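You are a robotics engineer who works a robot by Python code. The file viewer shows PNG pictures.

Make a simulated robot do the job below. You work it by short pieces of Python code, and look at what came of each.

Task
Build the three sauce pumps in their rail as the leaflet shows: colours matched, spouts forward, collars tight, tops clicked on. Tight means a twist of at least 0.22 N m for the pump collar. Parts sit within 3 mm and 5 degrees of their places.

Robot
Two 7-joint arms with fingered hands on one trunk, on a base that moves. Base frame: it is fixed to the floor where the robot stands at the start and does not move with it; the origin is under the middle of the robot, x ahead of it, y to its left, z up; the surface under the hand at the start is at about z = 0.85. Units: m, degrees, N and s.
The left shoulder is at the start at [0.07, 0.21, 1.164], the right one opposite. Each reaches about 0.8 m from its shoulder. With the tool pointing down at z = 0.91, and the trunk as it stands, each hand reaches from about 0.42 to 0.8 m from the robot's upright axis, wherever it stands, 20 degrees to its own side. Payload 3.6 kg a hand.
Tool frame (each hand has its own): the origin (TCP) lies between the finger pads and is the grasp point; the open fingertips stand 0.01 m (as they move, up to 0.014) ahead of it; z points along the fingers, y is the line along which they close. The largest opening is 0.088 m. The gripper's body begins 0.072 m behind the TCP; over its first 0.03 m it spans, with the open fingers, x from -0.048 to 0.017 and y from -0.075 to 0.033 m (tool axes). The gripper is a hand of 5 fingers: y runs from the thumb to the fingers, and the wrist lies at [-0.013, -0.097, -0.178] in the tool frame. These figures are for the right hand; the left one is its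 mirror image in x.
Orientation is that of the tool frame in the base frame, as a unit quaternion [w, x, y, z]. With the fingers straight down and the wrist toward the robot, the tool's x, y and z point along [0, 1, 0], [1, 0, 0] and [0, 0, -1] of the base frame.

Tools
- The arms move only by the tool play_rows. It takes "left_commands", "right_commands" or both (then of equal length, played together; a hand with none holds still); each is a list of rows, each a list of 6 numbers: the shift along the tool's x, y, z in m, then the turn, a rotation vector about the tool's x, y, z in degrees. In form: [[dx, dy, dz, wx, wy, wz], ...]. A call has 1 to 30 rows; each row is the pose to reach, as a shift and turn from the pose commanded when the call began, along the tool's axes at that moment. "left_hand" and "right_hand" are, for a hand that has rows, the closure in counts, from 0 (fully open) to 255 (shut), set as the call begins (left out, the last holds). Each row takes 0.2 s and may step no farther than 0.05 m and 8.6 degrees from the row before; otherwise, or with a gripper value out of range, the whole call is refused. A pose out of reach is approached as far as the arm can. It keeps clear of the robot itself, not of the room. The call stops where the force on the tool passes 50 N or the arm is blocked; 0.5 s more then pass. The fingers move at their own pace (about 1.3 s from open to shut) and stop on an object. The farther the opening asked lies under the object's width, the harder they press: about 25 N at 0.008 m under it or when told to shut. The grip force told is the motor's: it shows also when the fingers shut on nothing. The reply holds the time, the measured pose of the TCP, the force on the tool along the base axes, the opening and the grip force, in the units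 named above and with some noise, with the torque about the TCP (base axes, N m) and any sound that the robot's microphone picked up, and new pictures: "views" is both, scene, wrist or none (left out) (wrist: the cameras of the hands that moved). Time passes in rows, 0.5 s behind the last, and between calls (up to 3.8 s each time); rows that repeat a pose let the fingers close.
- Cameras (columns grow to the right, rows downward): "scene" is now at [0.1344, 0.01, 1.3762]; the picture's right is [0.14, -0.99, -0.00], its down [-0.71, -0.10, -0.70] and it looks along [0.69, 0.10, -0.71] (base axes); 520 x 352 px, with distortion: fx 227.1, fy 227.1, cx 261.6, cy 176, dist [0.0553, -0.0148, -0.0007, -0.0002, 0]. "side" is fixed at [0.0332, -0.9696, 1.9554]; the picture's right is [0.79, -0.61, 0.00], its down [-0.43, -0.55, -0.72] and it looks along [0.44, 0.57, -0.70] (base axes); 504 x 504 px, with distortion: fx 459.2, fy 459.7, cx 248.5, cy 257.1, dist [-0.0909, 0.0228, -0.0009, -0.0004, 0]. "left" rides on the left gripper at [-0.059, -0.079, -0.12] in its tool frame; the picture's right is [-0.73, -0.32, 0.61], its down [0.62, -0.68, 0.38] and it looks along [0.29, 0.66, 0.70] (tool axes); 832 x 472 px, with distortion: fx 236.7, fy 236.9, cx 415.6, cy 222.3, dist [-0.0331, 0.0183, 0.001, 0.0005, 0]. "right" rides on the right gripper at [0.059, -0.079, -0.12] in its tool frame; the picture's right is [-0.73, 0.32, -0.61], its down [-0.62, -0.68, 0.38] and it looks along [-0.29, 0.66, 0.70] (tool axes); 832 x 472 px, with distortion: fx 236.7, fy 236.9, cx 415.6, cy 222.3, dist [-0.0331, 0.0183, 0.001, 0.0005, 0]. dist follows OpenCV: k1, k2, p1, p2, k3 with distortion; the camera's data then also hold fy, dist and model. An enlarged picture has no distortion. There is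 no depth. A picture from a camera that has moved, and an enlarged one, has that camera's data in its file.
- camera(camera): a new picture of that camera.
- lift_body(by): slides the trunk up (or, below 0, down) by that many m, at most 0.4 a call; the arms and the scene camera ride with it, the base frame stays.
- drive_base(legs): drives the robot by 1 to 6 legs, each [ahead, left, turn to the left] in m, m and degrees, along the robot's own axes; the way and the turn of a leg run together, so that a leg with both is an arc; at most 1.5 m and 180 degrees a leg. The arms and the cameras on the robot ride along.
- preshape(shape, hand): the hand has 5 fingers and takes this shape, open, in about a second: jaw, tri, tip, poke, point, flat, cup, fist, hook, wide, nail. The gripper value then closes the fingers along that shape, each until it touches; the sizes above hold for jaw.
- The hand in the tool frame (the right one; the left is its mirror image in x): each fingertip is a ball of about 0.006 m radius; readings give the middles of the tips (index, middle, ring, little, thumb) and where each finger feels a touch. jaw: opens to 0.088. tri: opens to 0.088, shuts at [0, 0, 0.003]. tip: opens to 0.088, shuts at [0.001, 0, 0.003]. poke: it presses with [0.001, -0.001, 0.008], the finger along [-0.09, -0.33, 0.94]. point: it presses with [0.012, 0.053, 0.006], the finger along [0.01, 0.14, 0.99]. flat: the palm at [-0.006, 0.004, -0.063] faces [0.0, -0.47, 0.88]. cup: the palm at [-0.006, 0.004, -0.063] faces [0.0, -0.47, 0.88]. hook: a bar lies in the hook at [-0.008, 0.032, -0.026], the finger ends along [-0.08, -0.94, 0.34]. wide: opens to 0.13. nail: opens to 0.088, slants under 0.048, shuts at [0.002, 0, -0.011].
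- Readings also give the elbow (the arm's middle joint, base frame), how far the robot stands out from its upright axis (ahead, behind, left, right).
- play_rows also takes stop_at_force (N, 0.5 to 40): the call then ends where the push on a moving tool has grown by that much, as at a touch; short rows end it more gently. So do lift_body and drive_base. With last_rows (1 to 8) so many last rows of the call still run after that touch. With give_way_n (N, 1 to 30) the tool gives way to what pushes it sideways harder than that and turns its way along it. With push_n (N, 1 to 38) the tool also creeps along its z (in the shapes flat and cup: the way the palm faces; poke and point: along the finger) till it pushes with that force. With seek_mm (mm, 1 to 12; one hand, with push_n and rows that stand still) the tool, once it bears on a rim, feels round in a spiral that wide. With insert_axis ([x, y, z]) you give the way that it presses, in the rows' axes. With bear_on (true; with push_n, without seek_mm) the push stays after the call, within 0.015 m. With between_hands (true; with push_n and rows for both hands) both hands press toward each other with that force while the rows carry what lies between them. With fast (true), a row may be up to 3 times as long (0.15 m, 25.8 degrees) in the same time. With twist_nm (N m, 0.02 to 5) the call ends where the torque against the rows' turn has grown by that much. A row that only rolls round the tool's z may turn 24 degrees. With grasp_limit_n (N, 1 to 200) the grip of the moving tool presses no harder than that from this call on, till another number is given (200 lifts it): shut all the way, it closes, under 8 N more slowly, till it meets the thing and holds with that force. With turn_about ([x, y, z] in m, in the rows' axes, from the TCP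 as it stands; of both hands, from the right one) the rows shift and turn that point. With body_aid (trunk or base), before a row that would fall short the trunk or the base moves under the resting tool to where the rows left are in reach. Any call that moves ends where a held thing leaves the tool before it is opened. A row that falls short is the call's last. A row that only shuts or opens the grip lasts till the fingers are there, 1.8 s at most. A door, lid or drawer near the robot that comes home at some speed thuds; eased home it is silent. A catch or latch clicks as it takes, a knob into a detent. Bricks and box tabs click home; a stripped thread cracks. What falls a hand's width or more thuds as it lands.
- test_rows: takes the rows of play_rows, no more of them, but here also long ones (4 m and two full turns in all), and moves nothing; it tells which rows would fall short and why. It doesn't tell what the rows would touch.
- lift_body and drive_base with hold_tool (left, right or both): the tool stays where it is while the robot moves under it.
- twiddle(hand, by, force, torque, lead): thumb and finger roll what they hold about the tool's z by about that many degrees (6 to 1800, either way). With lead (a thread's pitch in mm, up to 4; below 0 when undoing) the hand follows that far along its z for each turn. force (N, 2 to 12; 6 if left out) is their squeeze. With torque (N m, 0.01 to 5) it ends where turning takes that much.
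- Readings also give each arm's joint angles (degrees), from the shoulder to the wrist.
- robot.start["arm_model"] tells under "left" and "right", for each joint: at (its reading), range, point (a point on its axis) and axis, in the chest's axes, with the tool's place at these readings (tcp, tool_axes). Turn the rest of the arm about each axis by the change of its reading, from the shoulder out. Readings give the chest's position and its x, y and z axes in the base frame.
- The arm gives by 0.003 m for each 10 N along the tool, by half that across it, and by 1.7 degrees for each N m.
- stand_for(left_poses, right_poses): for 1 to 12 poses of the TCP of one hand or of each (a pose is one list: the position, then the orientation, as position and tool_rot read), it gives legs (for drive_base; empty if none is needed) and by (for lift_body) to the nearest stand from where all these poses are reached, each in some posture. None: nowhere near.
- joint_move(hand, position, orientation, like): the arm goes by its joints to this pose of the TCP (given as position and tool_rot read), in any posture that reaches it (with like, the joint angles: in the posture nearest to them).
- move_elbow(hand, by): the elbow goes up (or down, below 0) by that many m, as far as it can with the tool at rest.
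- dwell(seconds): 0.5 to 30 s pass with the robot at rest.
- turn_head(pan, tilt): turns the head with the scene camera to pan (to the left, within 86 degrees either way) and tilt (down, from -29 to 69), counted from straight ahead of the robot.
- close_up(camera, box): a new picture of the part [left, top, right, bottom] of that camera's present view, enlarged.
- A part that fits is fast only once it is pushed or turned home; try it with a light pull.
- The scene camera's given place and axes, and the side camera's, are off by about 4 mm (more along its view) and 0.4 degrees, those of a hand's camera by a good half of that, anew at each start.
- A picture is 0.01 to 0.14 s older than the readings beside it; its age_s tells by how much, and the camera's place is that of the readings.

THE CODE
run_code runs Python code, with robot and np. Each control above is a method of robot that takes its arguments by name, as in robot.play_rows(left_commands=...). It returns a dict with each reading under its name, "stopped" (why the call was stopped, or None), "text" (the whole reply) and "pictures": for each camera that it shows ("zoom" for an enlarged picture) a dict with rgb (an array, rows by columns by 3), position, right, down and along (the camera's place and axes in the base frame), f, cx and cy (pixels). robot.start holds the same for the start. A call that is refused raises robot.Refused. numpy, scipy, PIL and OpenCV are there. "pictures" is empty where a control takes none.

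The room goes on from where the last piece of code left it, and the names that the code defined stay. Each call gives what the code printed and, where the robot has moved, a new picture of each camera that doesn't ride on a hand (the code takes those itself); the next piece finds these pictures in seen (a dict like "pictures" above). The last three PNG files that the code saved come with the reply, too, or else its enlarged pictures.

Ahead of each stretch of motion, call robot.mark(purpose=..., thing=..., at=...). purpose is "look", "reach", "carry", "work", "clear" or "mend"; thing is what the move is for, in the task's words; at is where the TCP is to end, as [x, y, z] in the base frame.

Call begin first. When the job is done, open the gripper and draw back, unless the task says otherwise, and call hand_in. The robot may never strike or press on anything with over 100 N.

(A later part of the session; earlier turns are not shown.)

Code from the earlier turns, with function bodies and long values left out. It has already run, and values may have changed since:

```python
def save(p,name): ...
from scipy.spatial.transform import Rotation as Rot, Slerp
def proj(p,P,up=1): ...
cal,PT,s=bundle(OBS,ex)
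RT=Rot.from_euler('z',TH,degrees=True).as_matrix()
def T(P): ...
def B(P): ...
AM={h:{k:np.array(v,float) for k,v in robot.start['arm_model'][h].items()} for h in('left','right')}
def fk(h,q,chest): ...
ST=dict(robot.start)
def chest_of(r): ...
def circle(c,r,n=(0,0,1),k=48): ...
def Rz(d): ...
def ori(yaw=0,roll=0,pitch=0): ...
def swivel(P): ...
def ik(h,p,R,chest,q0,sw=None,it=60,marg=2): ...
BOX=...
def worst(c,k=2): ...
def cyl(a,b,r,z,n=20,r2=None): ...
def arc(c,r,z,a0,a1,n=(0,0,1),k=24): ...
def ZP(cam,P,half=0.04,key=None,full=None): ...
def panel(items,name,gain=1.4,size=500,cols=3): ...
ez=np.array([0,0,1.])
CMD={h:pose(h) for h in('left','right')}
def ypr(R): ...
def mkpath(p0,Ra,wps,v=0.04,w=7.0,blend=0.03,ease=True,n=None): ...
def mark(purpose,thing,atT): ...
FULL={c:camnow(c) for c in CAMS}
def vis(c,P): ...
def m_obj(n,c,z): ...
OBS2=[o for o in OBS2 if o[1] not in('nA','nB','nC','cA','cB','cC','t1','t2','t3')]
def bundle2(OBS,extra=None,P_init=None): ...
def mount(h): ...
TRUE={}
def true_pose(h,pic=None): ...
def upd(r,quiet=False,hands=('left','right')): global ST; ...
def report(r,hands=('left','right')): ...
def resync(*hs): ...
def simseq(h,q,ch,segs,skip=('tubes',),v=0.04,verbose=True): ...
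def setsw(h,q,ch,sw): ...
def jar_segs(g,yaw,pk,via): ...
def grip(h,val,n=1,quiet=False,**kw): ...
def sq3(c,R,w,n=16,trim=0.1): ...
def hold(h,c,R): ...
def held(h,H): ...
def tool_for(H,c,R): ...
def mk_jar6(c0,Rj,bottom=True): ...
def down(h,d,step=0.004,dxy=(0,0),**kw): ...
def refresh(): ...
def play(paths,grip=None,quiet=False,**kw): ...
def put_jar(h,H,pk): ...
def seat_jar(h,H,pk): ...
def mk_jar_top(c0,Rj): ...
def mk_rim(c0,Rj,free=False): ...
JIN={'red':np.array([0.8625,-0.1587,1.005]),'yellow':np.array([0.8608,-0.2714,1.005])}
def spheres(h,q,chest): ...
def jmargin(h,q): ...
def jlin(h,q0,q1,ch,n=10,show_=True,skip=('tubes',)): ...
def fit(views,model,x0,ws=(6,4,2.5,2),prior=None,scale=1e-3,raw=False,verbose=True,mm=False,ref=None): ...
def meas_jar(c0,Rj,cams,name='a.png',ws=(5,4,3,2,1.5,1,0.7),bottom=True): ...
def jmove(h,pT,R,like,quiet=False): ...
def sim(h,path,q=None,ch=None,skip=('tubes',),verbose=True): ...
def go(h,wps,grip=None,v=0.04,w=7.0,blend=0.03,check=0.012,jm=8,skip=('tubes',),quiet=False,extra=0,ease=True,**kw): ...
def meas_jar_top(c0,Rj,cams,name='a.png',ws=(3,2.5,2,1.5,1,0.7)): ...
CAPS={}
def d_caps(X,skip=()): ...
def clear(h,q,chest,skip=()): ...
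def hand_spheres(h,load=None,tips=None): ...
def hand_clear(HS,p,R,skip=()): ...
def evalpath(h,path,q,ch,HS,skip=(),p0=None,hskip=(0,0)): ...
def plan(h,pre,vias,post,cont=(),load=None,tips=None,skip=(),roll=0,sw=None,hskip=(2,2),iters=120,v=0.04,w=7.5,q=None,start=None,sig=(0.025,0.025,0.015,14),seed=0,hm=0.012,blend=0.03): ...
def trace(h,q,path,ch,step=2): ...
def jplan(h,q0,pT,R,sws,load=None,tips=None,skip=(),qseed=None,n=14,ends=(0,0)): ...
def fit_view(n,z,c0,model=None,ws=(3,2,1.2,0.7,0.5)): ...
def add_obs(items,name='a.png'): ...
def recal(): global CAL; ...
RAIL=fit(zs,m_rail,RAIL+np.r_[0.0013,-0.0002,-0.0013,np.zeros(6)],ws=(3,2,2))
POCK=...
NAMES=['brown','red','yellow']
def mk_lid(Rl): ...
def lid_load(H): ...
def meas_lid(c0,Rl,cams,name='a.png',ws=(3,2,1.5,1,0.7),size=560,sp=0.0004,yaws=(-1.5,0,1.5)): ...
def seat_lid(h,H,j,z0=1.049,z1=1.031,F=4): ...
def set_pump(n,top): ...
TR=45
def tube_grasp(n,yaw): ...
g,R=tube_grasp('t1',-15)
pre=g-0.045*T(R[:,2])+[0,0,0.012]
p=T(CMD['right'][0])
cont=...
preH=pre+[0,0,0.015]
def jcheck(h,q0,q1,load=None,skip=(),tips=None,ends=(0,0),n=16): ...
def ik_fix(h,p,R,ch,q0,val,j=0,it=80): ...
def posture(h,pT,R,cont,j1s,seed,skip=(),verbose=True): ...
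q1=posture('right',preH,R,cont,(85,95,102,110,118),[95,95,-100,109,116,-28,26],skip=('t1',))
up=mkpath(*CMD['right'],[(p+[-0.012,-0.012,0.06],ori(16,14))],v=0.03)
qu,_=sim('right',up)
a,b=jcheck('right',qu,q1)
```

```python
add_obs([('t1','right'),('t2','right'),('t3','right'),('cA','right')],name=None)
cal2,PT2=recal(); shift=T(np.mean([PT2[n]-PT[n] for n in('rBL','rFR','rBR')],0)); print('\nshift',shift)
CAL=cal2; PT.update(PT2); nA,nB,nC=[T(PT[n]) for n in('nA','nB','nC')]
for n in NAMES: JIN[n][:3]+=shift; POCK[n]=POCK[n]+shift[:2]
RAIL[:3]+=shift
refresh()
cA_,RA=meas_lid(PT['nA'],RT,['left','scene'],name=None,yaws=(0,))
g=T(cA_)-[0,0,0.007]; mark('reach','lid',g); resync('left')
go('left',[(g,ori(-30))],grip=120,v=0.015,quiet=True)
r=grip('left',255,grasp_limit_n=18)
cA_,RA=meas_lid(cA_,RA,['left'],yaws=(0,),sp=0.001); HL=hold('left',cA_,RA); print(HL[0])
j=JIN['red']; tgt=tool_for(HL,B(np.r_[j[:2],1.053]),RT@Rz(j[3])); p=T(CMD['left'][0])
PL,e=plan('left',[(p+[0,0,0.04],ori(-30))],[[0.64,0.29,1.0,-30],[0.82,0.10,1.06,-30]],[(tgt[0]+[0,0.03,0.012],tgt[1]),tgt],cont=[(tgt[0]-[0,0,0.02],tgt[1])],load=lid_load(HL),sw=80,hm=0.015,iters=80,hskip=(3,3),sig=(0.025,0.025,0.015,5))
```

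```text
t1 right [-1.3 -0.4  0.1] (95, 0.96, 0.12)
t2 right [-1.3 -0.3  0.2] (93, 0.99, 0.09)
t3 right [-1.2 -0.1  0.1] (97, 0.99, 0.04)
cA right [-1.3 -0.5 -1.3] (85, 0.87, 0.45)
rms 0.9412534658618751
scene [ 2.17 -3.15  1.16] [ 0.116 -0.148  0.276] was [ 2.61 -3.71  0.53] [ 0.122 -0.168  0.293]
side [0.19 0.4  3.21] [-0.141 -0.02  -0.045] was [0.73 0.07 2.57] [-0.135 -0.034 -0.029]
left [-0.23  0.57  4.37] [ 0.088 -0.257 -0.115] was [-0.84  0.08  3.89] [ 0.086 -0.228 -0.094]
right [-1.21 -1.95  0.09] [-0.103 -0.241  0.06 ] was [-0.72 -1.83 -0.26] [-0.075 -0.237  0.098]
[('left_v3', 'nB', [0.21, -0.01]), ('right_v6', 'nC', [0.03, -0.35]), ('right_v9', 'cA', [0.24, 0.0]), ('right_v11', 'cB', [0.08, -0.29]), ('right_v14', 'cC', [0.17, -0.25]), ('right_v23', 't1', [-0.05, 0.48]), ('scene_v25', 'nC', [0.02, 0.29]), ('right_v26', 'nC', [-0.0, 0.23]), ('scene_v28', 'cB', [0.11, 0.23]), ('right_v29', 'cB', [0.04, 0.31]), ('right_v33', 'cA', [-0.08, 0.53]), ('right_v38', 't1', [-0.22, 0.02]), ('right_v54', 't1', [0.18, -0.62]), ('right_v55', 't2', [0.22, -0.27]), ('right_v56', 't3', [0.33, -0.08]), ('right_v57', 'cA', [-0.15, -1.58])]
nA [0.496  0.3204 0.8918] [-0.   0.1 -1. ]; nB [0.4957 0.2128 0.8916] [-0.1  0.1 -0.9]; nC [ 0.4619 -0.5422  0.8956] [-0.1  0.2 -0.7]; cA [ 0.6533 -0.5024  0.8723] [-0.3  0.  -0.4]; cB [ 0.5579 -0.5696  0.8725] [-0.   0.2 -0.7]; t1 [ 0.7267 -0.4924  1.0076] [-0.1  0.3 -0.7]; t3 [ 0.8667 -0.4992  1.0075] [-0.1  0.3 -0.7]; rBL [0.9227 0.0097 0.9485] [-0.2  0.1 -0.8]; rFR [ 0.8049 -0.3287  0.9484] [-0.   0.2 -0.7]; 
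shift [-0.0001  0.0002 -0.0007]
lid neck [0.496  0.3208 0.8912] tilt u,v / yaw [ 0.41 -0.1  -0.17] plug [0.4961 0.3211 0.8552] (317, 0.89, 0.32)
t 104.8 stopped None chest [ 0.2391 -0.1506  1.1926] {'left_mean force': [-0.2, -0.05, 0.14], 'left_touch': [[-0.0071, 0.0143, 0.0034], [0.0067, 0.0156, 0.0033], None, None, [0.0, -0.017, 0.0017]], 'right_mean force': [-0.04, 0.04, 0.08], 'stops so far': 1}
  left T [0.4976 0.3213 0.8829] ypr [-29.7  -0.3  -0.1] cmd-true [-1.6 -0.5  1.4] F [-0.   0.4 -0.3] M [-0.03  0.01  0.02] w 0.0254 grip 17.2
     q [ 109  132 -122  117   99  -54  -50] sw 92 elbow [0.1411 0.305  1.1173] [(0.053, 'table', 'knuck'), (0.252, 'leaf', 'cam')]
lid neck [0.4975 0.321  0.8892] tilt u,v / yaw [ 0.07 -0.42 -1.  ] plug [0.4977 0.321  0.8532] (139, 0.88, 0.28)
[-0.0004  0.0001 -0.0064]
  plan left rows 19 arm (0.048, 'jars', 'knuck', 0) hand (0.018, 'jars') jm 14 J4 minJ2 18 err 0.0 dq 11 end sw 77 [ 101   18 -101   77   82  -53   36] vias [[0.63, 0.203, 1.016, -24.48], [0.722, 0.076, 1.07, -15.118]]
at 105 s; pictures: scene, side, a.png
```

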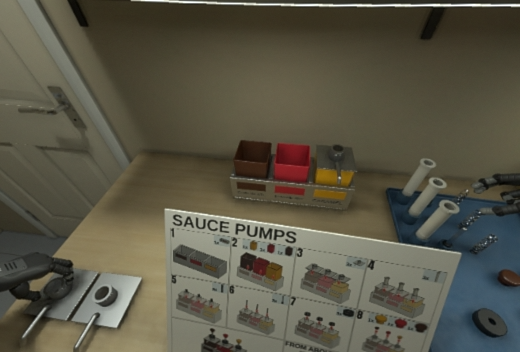

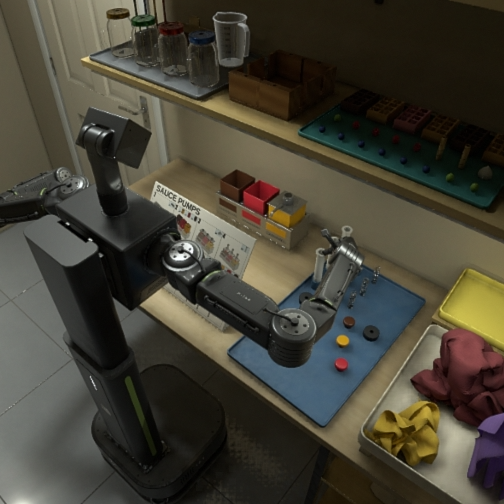

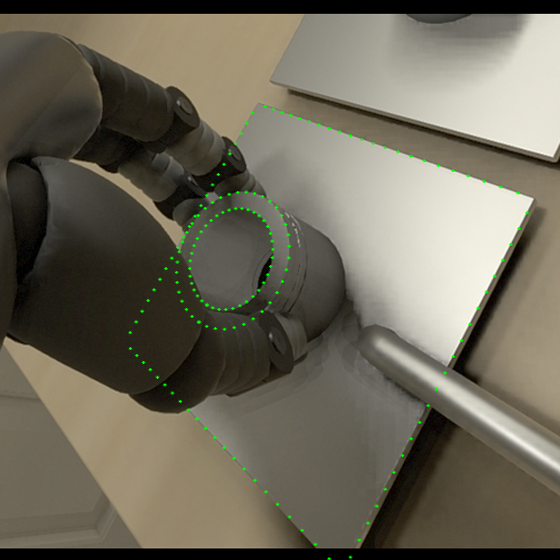

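```python
OBS2=[o for o in OBS2 if o[0]!='right_v57']
cA_,RA=meas_lid(np.r_[cA_[:2],0.8914],RA,['left'],yaws=(0,),sp=np.array([0.002,0.002,0.00005]),name=None); HL=hold('left',cA_,RA); print(HL[0])
tgt=tool_for(HL,B(np.r_[j[:2],1.052]),RT@Rz(j[3]))
PL,e=plan('left',[(p+[0,0,0.04],ori(-30))],[[0.635,0.215,1.016,-27],[0.74,0.08,1.07,-25]],[(tgt[0]+[0,0.03,0.012],tgt[1]),tgt],cont=[(tgt[0]-[0,0,0.02],tgt[1])],load=lid_load(HL),iters=0,hskip=(3,3))
assert e['ok']
mark('carry','lid',tgt[0]-[0,0,0.016])
play({'left':PL+[PL[-1]]})
c,Rl=meas_lid(*held('left',HL),['left','scene','side'],sp=np.array([0.0005,0.0005,0.0001])); print(hold('left',c,Rl)[0],j)
```

```text
lid neck [0.4958 0.321  0.8914] tilt u,v / yaw [ 0.74 -0.22 -1.04] plug [0.496  0.3215 0.8554] (130, 0.92, 0.22)
[-0.0012 -0.0014 -0.0085]
  plan left rows 19 arm (0.045, 'jars', 'knuck', 0) hand (0.018, 'jars') jm 15 J2 minJ2 18 err 0.0 dq 9 end sw 76 [ 102   18 -103   77   83  -51   36] vias [[0.635, 0.215, 1.016, -27.0], [0.74, 0.08, 1.07, -25.0]]
t 109.9 stopped None chest [ 0.2403 -0.1511  1.1911] {'left_touch': [[-0.0068, 0.0157, 0.0034], [0.0054, 0.015, 0.0043], None, None, [-0.0014, -0.0181, 0.0023]], 'stops so far': 1}
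  left T [ 0.8656 -0.157   1.0443] ypr [-28.8  -0.8  -0.4] cmd-true [-0.7 -1.3 -0.9] F [ 0.4  0.6 -2.3] M [-0.03  0.02 -0.01] w 0.0245 grip 18.2
     q [ 102   20 -104   79   82  -51   37] sw 75 elbow [0.6021 0.1342 1.2504] [(0.062, 'led', 'elbow'), (0.067, 'jars', 'knuck')]
lid neck [ 0.8658 -0.1588  1.0501] tilt u,v / yaw [ 2.35 -1.46  0.02] plug [ 0.8667 -0.1573  1.0141] (390, 0.83, 0.34)
[-0.0015  0.0011 -0.0057] [ 0.8632 -0.1585  1.0038 -0.2034]
at 110 s; pictures: scene, side, a.png
```

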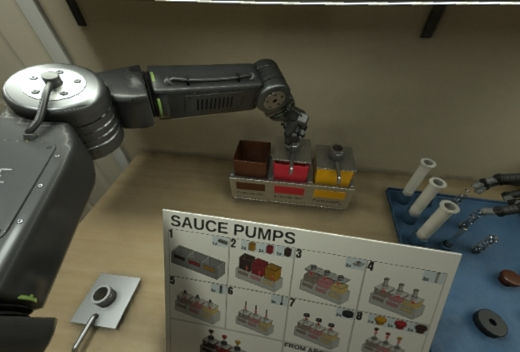

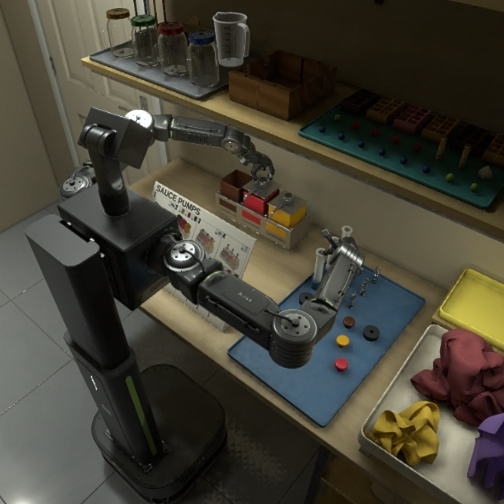

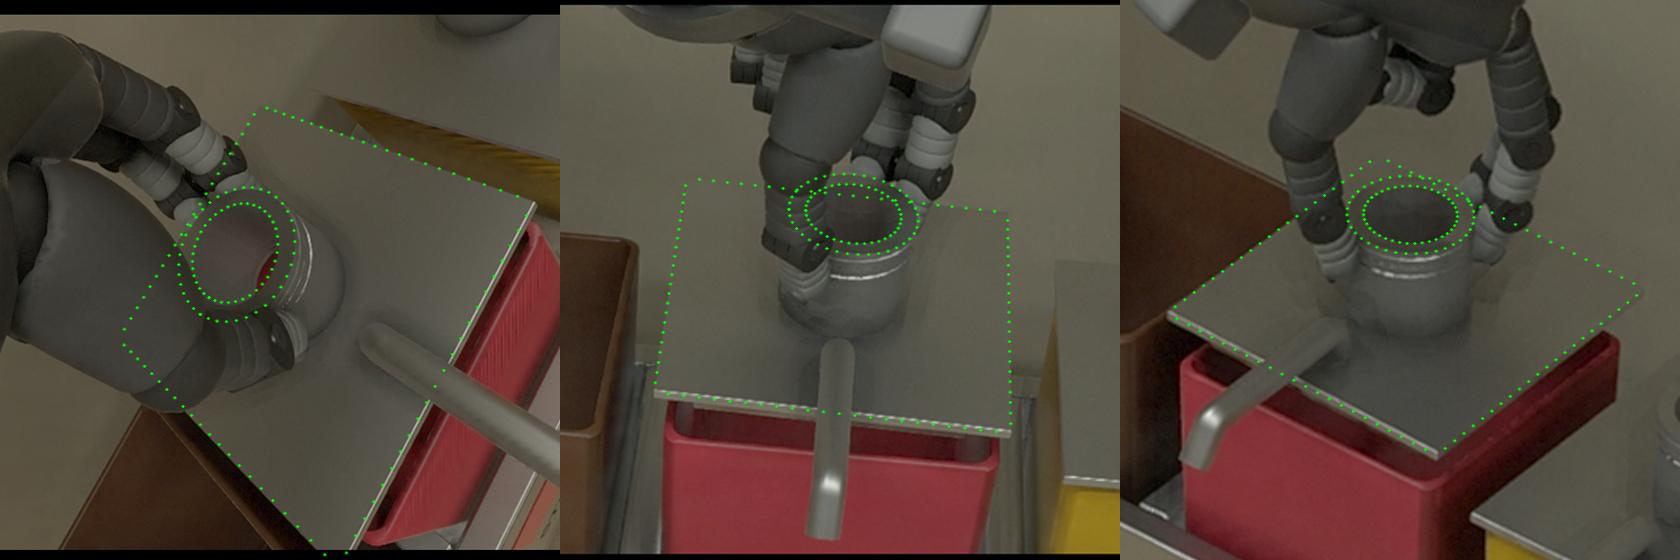

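```python
HL=hold('left',c+B([-0.0006,0,0.0005]),Rl)
def seat_lid(h,H,j,F=4,zs=(1.0495,1.0485,1.046,1.043,1.040,1.037,1.034,1.031)):
    path=[(B(p),R) for p,R in [tool_for(H,B(np.r_[j[:2],z]),RT@Rz(j[3])) for z in zs]]
    off=CMD[h][0]-TRUE[h][0]; off[2]=0; CMD[h]=(TRUE[h][0]+0.3*off,TRUE[h][1])
    return play({h:path},stop_at_force=F)
r=seat_lid('left',HL,j)
c,Rl=meas_lid(*held('left',HL),['left','scene','side'],sp=np.array([0.0005,0.0005,0.0005]),yaws=(0,))
```

```text
t 112.2 stopped stopped in row 8 (left hand): the force on the tool changed by as much as was asked; the commanded pose now lies on the row's line, as far along as the tool got chest [ 0.2401 -0.1511  1.1911] {'left_touch': [[-0.0068, 0.0159, 0.0023], [0.0041, 0.0155, 0.0051], None, None, [-0.001, -0.0174, 0.0019]], 'stops so far': 1, 'stopped in row 8 (left hand)': "the force on the tool changed by as much as was asked; the commanded pose now lies on the row's line, as far along as the tool got"}
  left T [ 0.8624 -0.1578  1.0289] ypr [-28.7  -3.6   0. ] cmd-true [0. 0. 0.] F [0.6 0.5 1.4] M [ 0.01 -0.03  0.05] w 0.0249 grip 18.0
     q [ 100   20 -103   78   83  -50   37] sw 77 elbow [0.6031 0.1363 1.2347] [(0.052, 'jars', 'knuck'), (0.073, 'led', 'elbow')]
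lid neck [ 0.8614 -0.159   1.0363] tilt u,v / yaw [-0.04 -1.15 -0.48] plug [ 0.8621 -0.159   1.0003] (388, 0.74, 0.58)
at 112 s; pictures: scene, side, a.png
```

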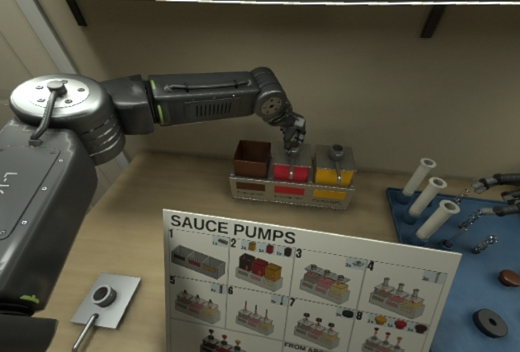

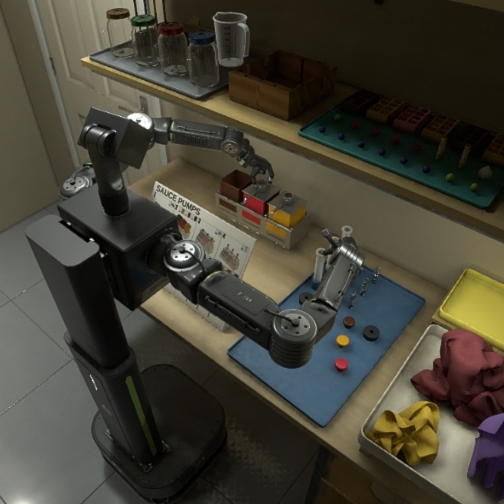

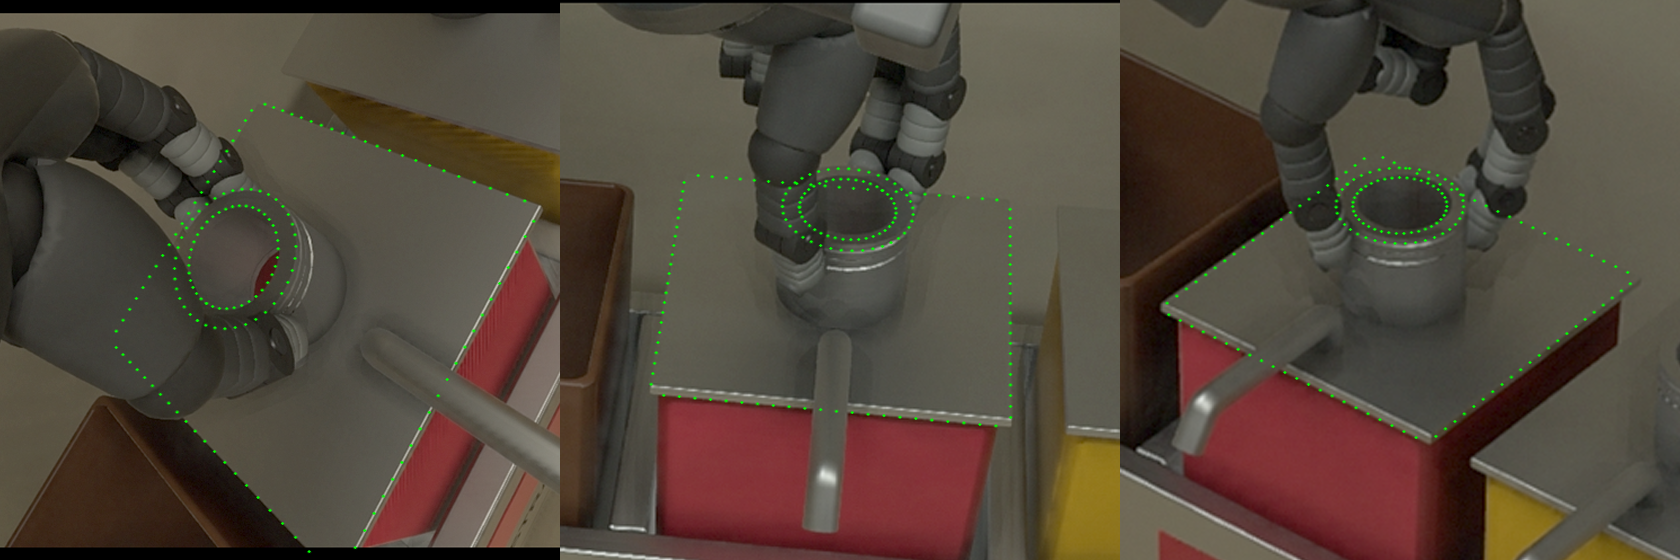

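```python
mark('clear','lid',T(CMD['left'][0])+[0,0,0.04]); grip('left',115,quiet=True)
set_pump('red',1.025); CAPS['spr']=(0.785,-0.159,1.015,1.02,0.02)
p=T(CMD['left'][0]); YB=-48; g=nB-[0,0,0.008]
PL,e=plan('left',[(p+[0,0.003,0.04],ori(-30))],[[0.76,0.07,1.06,-30],[0.63,0.23,1.0,-40]],[(g+[0.005,0.005,0.06],ori(YB)),(g+[0,0,0.035],ori(YB))],cont=[(g,ori(YB))],hm=0.02,iters=60,hskip=(3,3),sig=(0.025,0.025,0.015,6))
assert e['ok']
mark('reach','lid',g); play({'left':PL})
cB_,RB=meas_lid(PT['nB'],RT,['left','scene'],name=None,yaws=(0,),sp=np.array([0.002,0.002,0.00005]))
g=T(cB_)-[0,0,0.007]; resync('left')
go('left',[(g,ori(YB))],v=0.015,quiet=True)
r=grip('left',255,grasp_limit_n=18)
cB_,RB=meas_lid(np.r_[cB_[:2],0.8914],RB,['left'],yaws=(0,),sp=np.array([0.002,0.002,0.00005]),name=None); HL=hold('left',cB_,RB); print(HL[0])
j=JIN['brown']; tgt=tool_for(HL,B(np.r_[j[:2],1.054]),RT@Rz(j[3])); p=T(CMD['left'][0])
PL,e=plan('left',[(p+[0,0,0.04],ori(YB))],[[0.64,0.225,1.0,-42],[0.78,0.09,1.06,-40]],[(tgt[0]+[-0.005,0.02,0.01],tgt[1]),tgt],cont=[(tgt[0]-[0,0,0.02],tgt[1])],load=lid_load(HL),sw=80,hm=0.017,iters=50,hskip=(3,3),sig=(0.02,0.02,0.012,4))
assert e['ok']
mark('carry','lid',tgt[0]-[0,0,0.018]); play({'left':PL+[PL[-1]]})
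c,Rl=meas_lid(*held('left',HL),['left','scene','side'],sp=np.array([0.0005,0.0005,0.0002])); print(hold('left',c,Rl)[0],j)
```

```text
plan left rows 17 arm (0.031, 'leaf', 'cam', 8) hand (0.026, 'jars') jm 9 J4 minJ2 20 err 0.0 dq 15 end sw 89 [ 102  127 -118  135   98  -54  -47] vias [[0.756, 0.04, 1.039, -23.101], [0.589, 0.19, 0.968, -55.896]]
t 118.7 stopped None chest [ 0.2385 -0.1513  1.1895] {'stops so far': 1}
  left T [0.4972 0.2154 0.9172] ypr [-48.5   0.    0.1] cmd-true [-1.5 -2.6  1.3] F [0.1 0.1 0.3] M [ 0.01  0.01 -0.01] w 0.0487 grip 0.0
     q [ 100  126 -117  134  100  -54  -48] sw 88 elbow [0.1592 0.3231 1.1485] [(0.086, 'table', 'knuck'), (0.141, 'leaf', 'knuck')]
lid neck [0.4958 0.2128 0.8915] tilt u,v / yaw [0.03 0.77 0.05] plug [0.4953 0.2128 0.8555] (273, 0.78, 0.35)
t 121.6 stopped None chest [ 0.2393 -0.1512  1.192 ] {'left_mean force': [-0.11, -0.14, -0.11], 'left_touch': [[-0.0063, 0.0148, 0.0029], [0.0075, 0.0136, 0.0033], None, None, [0.0009, -0.0207, 0.0026]], 'right_mean force': [0.21, -0.13, -0.06], 'stops so far': 1}
  left T [0.4974 0.2115 0.8827] ypr [-48.1  -0.   -0. ] cmd-true [-1.7  1.3  1.8] F [ 1.   0.2 -0.2] M [0.   0.   0.04] w 0.0265 grip 18.0
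     q [ 101  124 -125  132   96  -48  -50] sw 84 elbow [0.1609 0.3236 1.1453] [(0.054, 'table', 'knuck'), (0.141, 'leaf', 'knuck')]
lid neck [0.495  0.2126 0.8914] tilt u,v / yaw [ 0.27 -1.66  0.99] plug [0.496  0.2128 0.8554] (134, 0.81, 0.4)
[-0.0011 -0.0024 -0.0087]
  plan left rows 16 arm (0.047, 'jars', 'knuck', 0) hand (0.017, 'jars') jm 11 J4 minJ2 33 err 0.0 dq 8 end sw 77 [ 102   33 -105   74  111  -50  -13] vias [[0.599, 0.218, 0.959, -51.446], [0.761, 0.087, 1.062, -43.761]]
t 126.0 stopped None chest [ 0.2405 -0.1511  1.1934] {'left_touch': [[-0.0046, 0.0126, 0.0028], [0.0063, 0.0132, 0.0028], None, None, [0.0015, -0.0199, 0.0023]], 'stops so far': 1}
  left T [ 0.868  -0.0492  1.0458] ypr [-49.9  -1.4   0.7] cmd-true [-2.2 -0.  -0.5] F [-0.4 -0.7 -3.5] M [-0.04 -0.02  0.  ] w 0.0235 grip 17.3
     q [ 102   33 -104   75  110  -50  -12] sw 78 elbow [0.5779 0.2027 1.2437] [(0.069, 'jars', 'knuck'), (0.07, 'led', 'link4')]
lid neck [ 0.867  -0.0475  1.0533] tilt u,v / yaw [ 1.96 -1.36 -4.89] plug [ 0.8679 -0.0463  1.0173] (411, 0.79, 0.59)
[ 0.0001 -0.0021 -0.0075] [ 0.8637 -0.048   1.0031 -1.066 ]
at 126 s; pictures: scene, side, a.png
```

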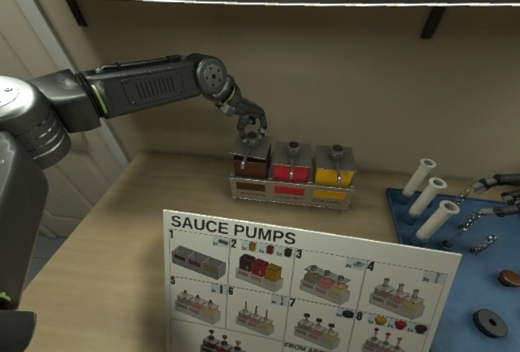

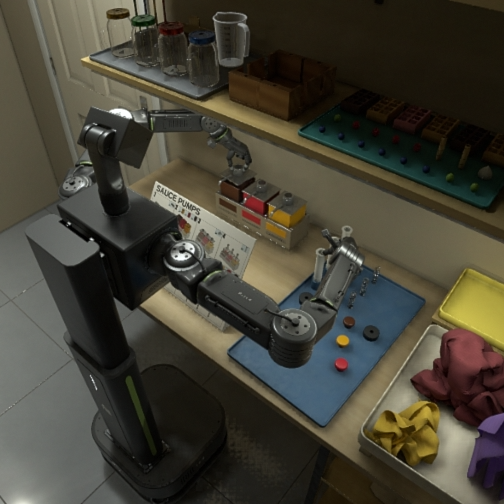

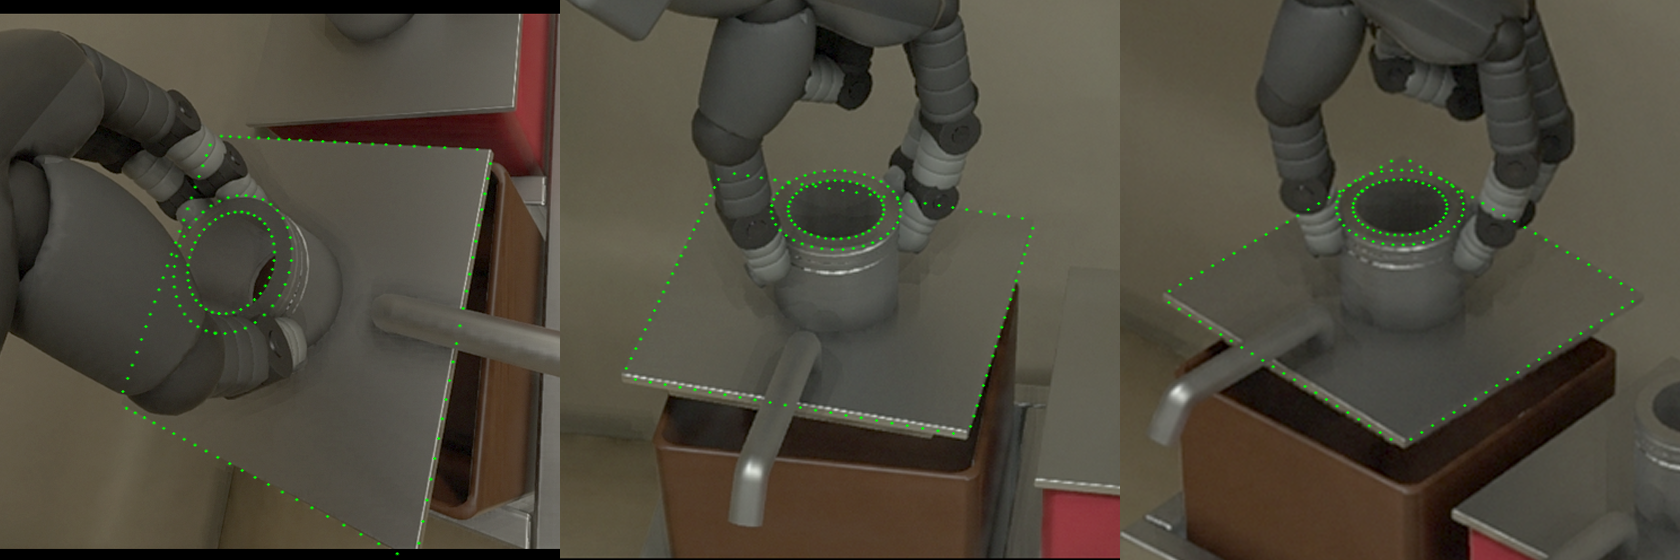

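```python
c,Rl=meas_lid(c+B([0.0005,0,0]),Rl,['left','scene','side'],sp=np.array([0.002,0.002,0.002]),name=None,ws=(2,1.5,1,0.7),yaws=(-0.7,0,0.7))
HL=hold('left',c+B([-0.0004,0,0.0003]),Rl); resync('left')
w=tool_for(HL,B(np.r_[j[:2],1.0485]),RT@Rz(j[3]+0.4))
play({'left':mkpath(*CMD['left'],[w],n=3,ease=False)},quiet=True)
c,Rl=meas_lid(*held('left',HL),['left','scene','side'],sp=np.array([0.001,0.001,0.0005]),name='b.png',size=450); HL=hold('left',c+B([-0.0004,0,0.0003]),Rl)
r=seat_lid('left',HL,j+[0,0,0,0.3],zs=(1.047,1.045,1.043,1.040,1.037,1.034,1.031))
c,Rl=meas_lid(*held('left',HL),['left','scene','side'],sp=np.array([0.0005,0.0005,0.0005]),yaws=(0,),size=450)
```

```text
lid neck [ 0.8672 -0.0476  1.0533] tilt u,v / yaw [ 2.03 -1.31 -4.72] plug [ 0.8681 -0.0464  1.0173] (402, 0.85, 0.47)
lid neck [ 0.865  -0.0469  1.0486] tilt u,v / yaw [ 0.68 -0.77 -1.61] plug [ 0.8655 -0.0465  1.0126] (391, 0.74, 0.53)
t 129.0 stopped stopped in row 7 (left hand): the force on the tool changed by as much as was asked; the commanded pose now lies on the row's line, as far along as the tool got chest [ 0.2409 -0.1514  1.19  ] {'left_touch': [[-0.0052, 0.0142, 0.0029], [0.0073, 0.0139, 0.0031], None, None, [0.0007, -0.0198, 0.0016]], 'stops so far': 1, 'stopped in row 7 (left hand)': "the force on the tool changed by as much as was asked; the commanded pose now lies on the row's line, as far along as the tool got"}
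  left T [ 0.8644 -0.0484  1.0295] ypr [-45.1  -5.1   0.3] cmd-true [0. 0. 0.] F [-0.7 -0.8 -0.8] M [-0.03 -0.03 -0.02] w 0.0235 grip 17.9
     q [ 102   34 -106   76  111  -47   -7] sw 77 elbow [0.5776 0.2055 1.2382] [(0.052, 'jars', 'knuck'), (0.079, 'led', 'link4')]
lid neck [ 0.8634 -0.0473  1.0369] tilt u,v / yaw [ 0.49 -1.37  0.81] plug [ 0.8642 -0.047   1.0009] (390, 0.76, 0.5)
at 129 s; pictures: scene, side, b.png, a.png
```

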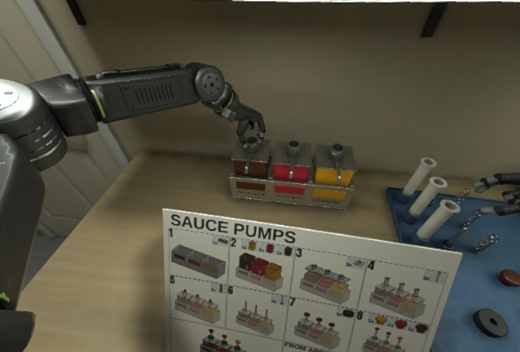

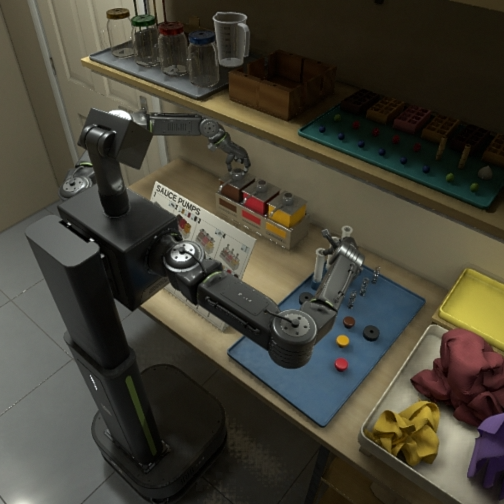

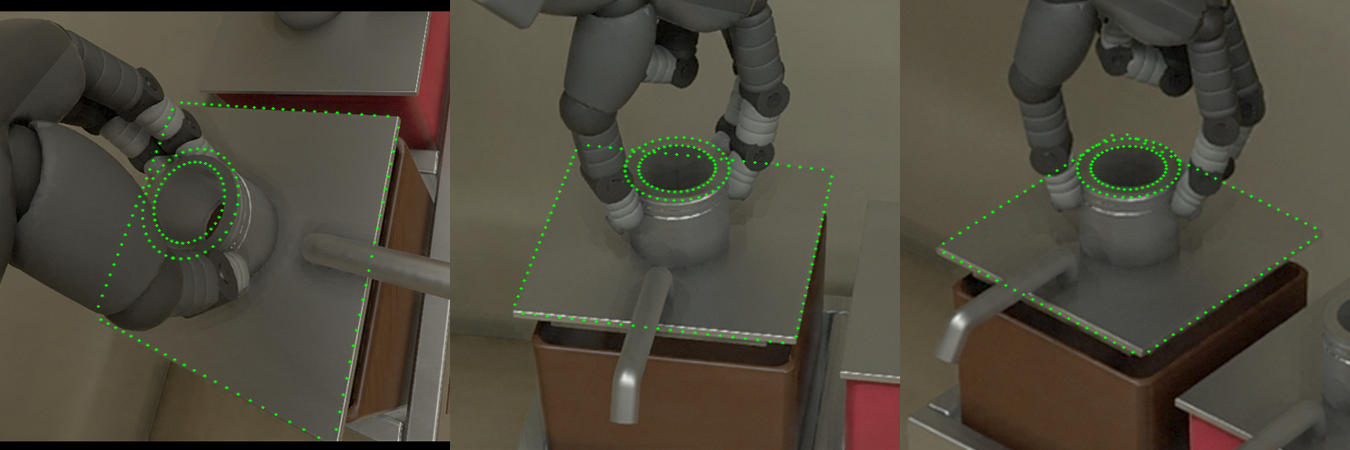

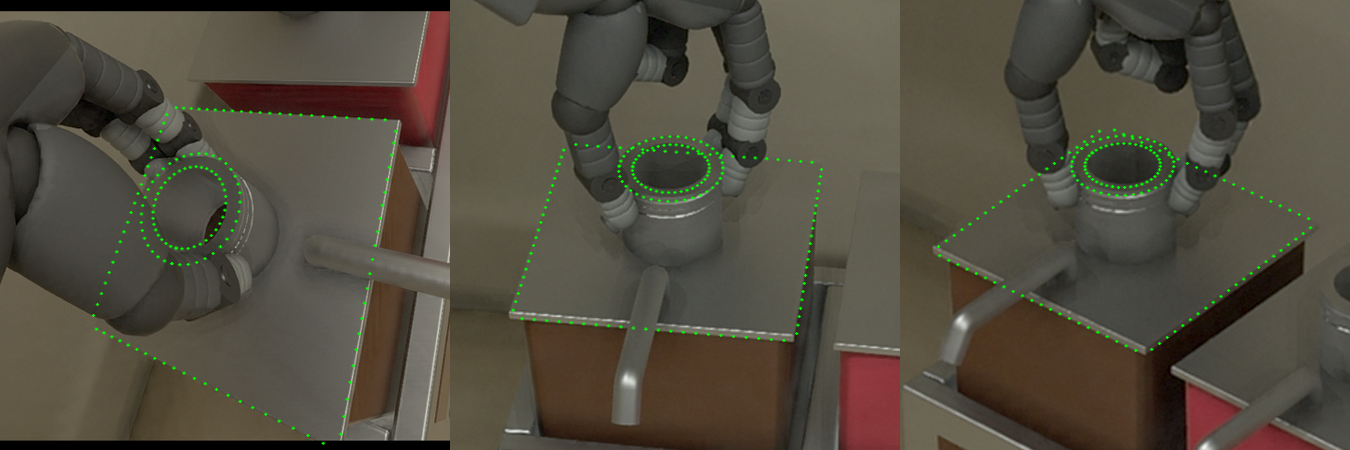

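```python
mark('clear','lid',[0.78,0.2,1.06]); grip('left',115,quiet=True)
set_pump('brown',1.025); CAPS['spb']=(0.785,-0.048,1.015,1.02,0.02)
def cam_at(h,p,R):
    mp,mR=mount(h); z=dict(FULL[h]); z['position']=p+R@mp; z['right'],z['down'],z['along']=mR@R.T; return z
pts=B([[0.863,v,z] for v in(-0.048,-0.27) for z in(1.0,1.15)]); ch=chest_of(ST); q0=np.array(ST['left_joint angles'],float); res=[]
for u in(0.76,0.80):
  for zz in(1.04,1.08):
    for yaw in(-30,-45,-60):
      for roll in(0,-20):
        for pitch in(0,15,30):
            R=ori(yaw,roll,pitch); pT=np.array([u,0.20,zz]); cz=cam_at('left',B(pT),R); uv=proj(cz,pts)
            m=min(uv[:,1].min()-20,(790-uv[:,0]).min(),np.maximum(uv[:,0]-450,150-uv[:,1]).min())
            if m<0: continue
            q,ep,er,s=ik('left',B(pT),R,ch,q0,None,it=40); W=worst(clear('left',q,ch),1)[0]
            res.append((round(m),u,zz,yaw,roll,pitch,W,round(jmargin('left',q)[0]),round(ep,3),np.round(T(cz['position']),2).tolist()))
res.sort(reverse=True)
for r_ in res[:8]: print(r_)
```

```text
at 131 s; pictures: scene, side
```

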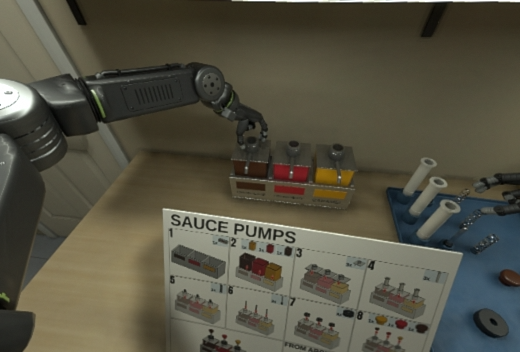

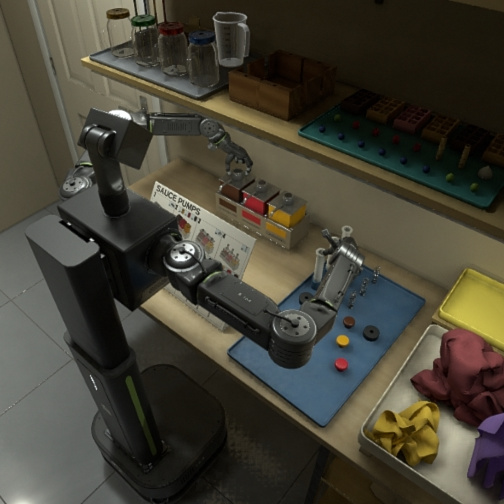

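```python
res=[]
for u in(0.74,0.80):
  for zz in(1.04,1.09):
    for yaw in(-15,-30,-45,-60,-75):
      for roll in(0,-20,-40,-60):
        for pitch in(0,15,30):
            R=ori(yaw,roll,pitch); pT=np.array([u,0.20,zz]); cz=cam_at('left',B(pT),R); uv=proj(cz,pts)
            m=min(uv[:,1].min()-15,(800-uv[:,0]).min(),np.maximum(uv[:,0]-440,160-uv[:,1]).min())
            if m<-5: continue
            q,ep,er,s=ik('left',B(pT),R,ch,q0,None,it=40); W=worst(clear('left',q,ch),1)[0]
            if jmargin('left',q)[0]>9: res.append((round(m),u,zz,yaw,roll,pitch,W,round(jmargin('left',q)[0]),round(ep,3),np.round(T(cz['position']),2).tolist(),np.round(uv.mean(0)).tolist()))
res.sort(reverse=True)
for r_ in res[:10]: print(r_)
```

```text
(36, 0.8, 1.09, -15, -40, 0, (0.105, 'led', 'fore'), 19, np.float64(0.0), [0.73, 0.25, 1.22], [600.0, 118.0])
(30, 0.74, 1.09, -15, -40, 0, (0.098, 'led', 'wrist'), 22, np.float64(0.0), [0.67, 0.25, 1.22], [561.0, 105.0])
at 131 s; pictures: none, as the robot has not moved
```

```python
p=T(CMD['left'][0])
PL,e=plan('left',[(p+[0,0.005,0.045],ori(-43))],[],[([0.82,0.20,1.09],ori(-15,-40))],hskip=(3,0)); assert e['ok']
mark('clear','lid',[0.82,0.20,1.09]); play({'left':PL})
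def m_neck(x,z):
    c=x[:3]; return [circle(c,0.0133),arc(c,0.018,z,95,265)]+cyl(c-0.002*ez,c-0.024*ez,0.018,z,12)
def meas_neck(n,cams,z0=1.0366,sz=0.0005,half=0.03):
    c0=B(np.r_[JIN[n][:2],z0]); vs=[ZP(c,c0-0.01*ez,0.04) for c in cams]
    x=fit(vs,m_neck,c0,ws=(2.5,2,1.5,1,0.7,0.5),mm=True,prior=lambda x:[(x[2]-z0)/sz],verbose=False); print(n,T(x),fit.q,'vs pocket',np.round((T(x)[:2]-POCK[n])*1000,1))
    return x,[(z,x-0.01*ez,half,(lambda zc,x=x:m_neck(x,zc))) for z in vs],vs
NECK={}; it=[]; NV={}
for n in NAMES:
    x,i_,vs=meas_neck(n,['left','scene','side','right']); NECK[n]=T(x); it+=i_; NV[n]=vs
panel(it,'a.png',size=380,cols=4,gain=1.7)
```

```text
plan left rows 10 arm (0.036, 'parts', 'knuck', 0) hand (0.038, 'Pbrown') jm 18 J6 minJ2 34 err 0.0 dq 5 end sw 88 [ 99  65 -98  66 139 -63 -10] vias []
t 133.3 stopped None chest [ 0.2392 -0.1512  1.1903] {'stops so far': 1}
  left T [0.8188 0.2009 1.0906] ypr [-15.2 -39.5  -0.1] cmd-true [ 1.2 -0.9 -0.6] F [0.  0.9 0.1] M [-0.02  0.01 -0.01] w 0.0492 grip 0.0
     q [ 99  65 -98  67 139 -63 -10] sw 88 elbow [0.4632 0.3255 1.2098] [(0.103, 'led', 'fore'), (0.107, 'shelf', 'wrist')]
brown [ 0.8642 -0.0469  1.0374] (313, 0.92, 0.4) vs pocket [0.6 2.5]
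red [ 0.8631 -0.1589  1.0361] (287, 0.89, 0.42) vs pocket [-0.3  0.8]
yellow [ 0.8617 -0.2713  1.0365] (245, 0.92, 0.21) vs pocket [-1.4 -1.3]
at 133 s; pictures: scene, side, a.png
```

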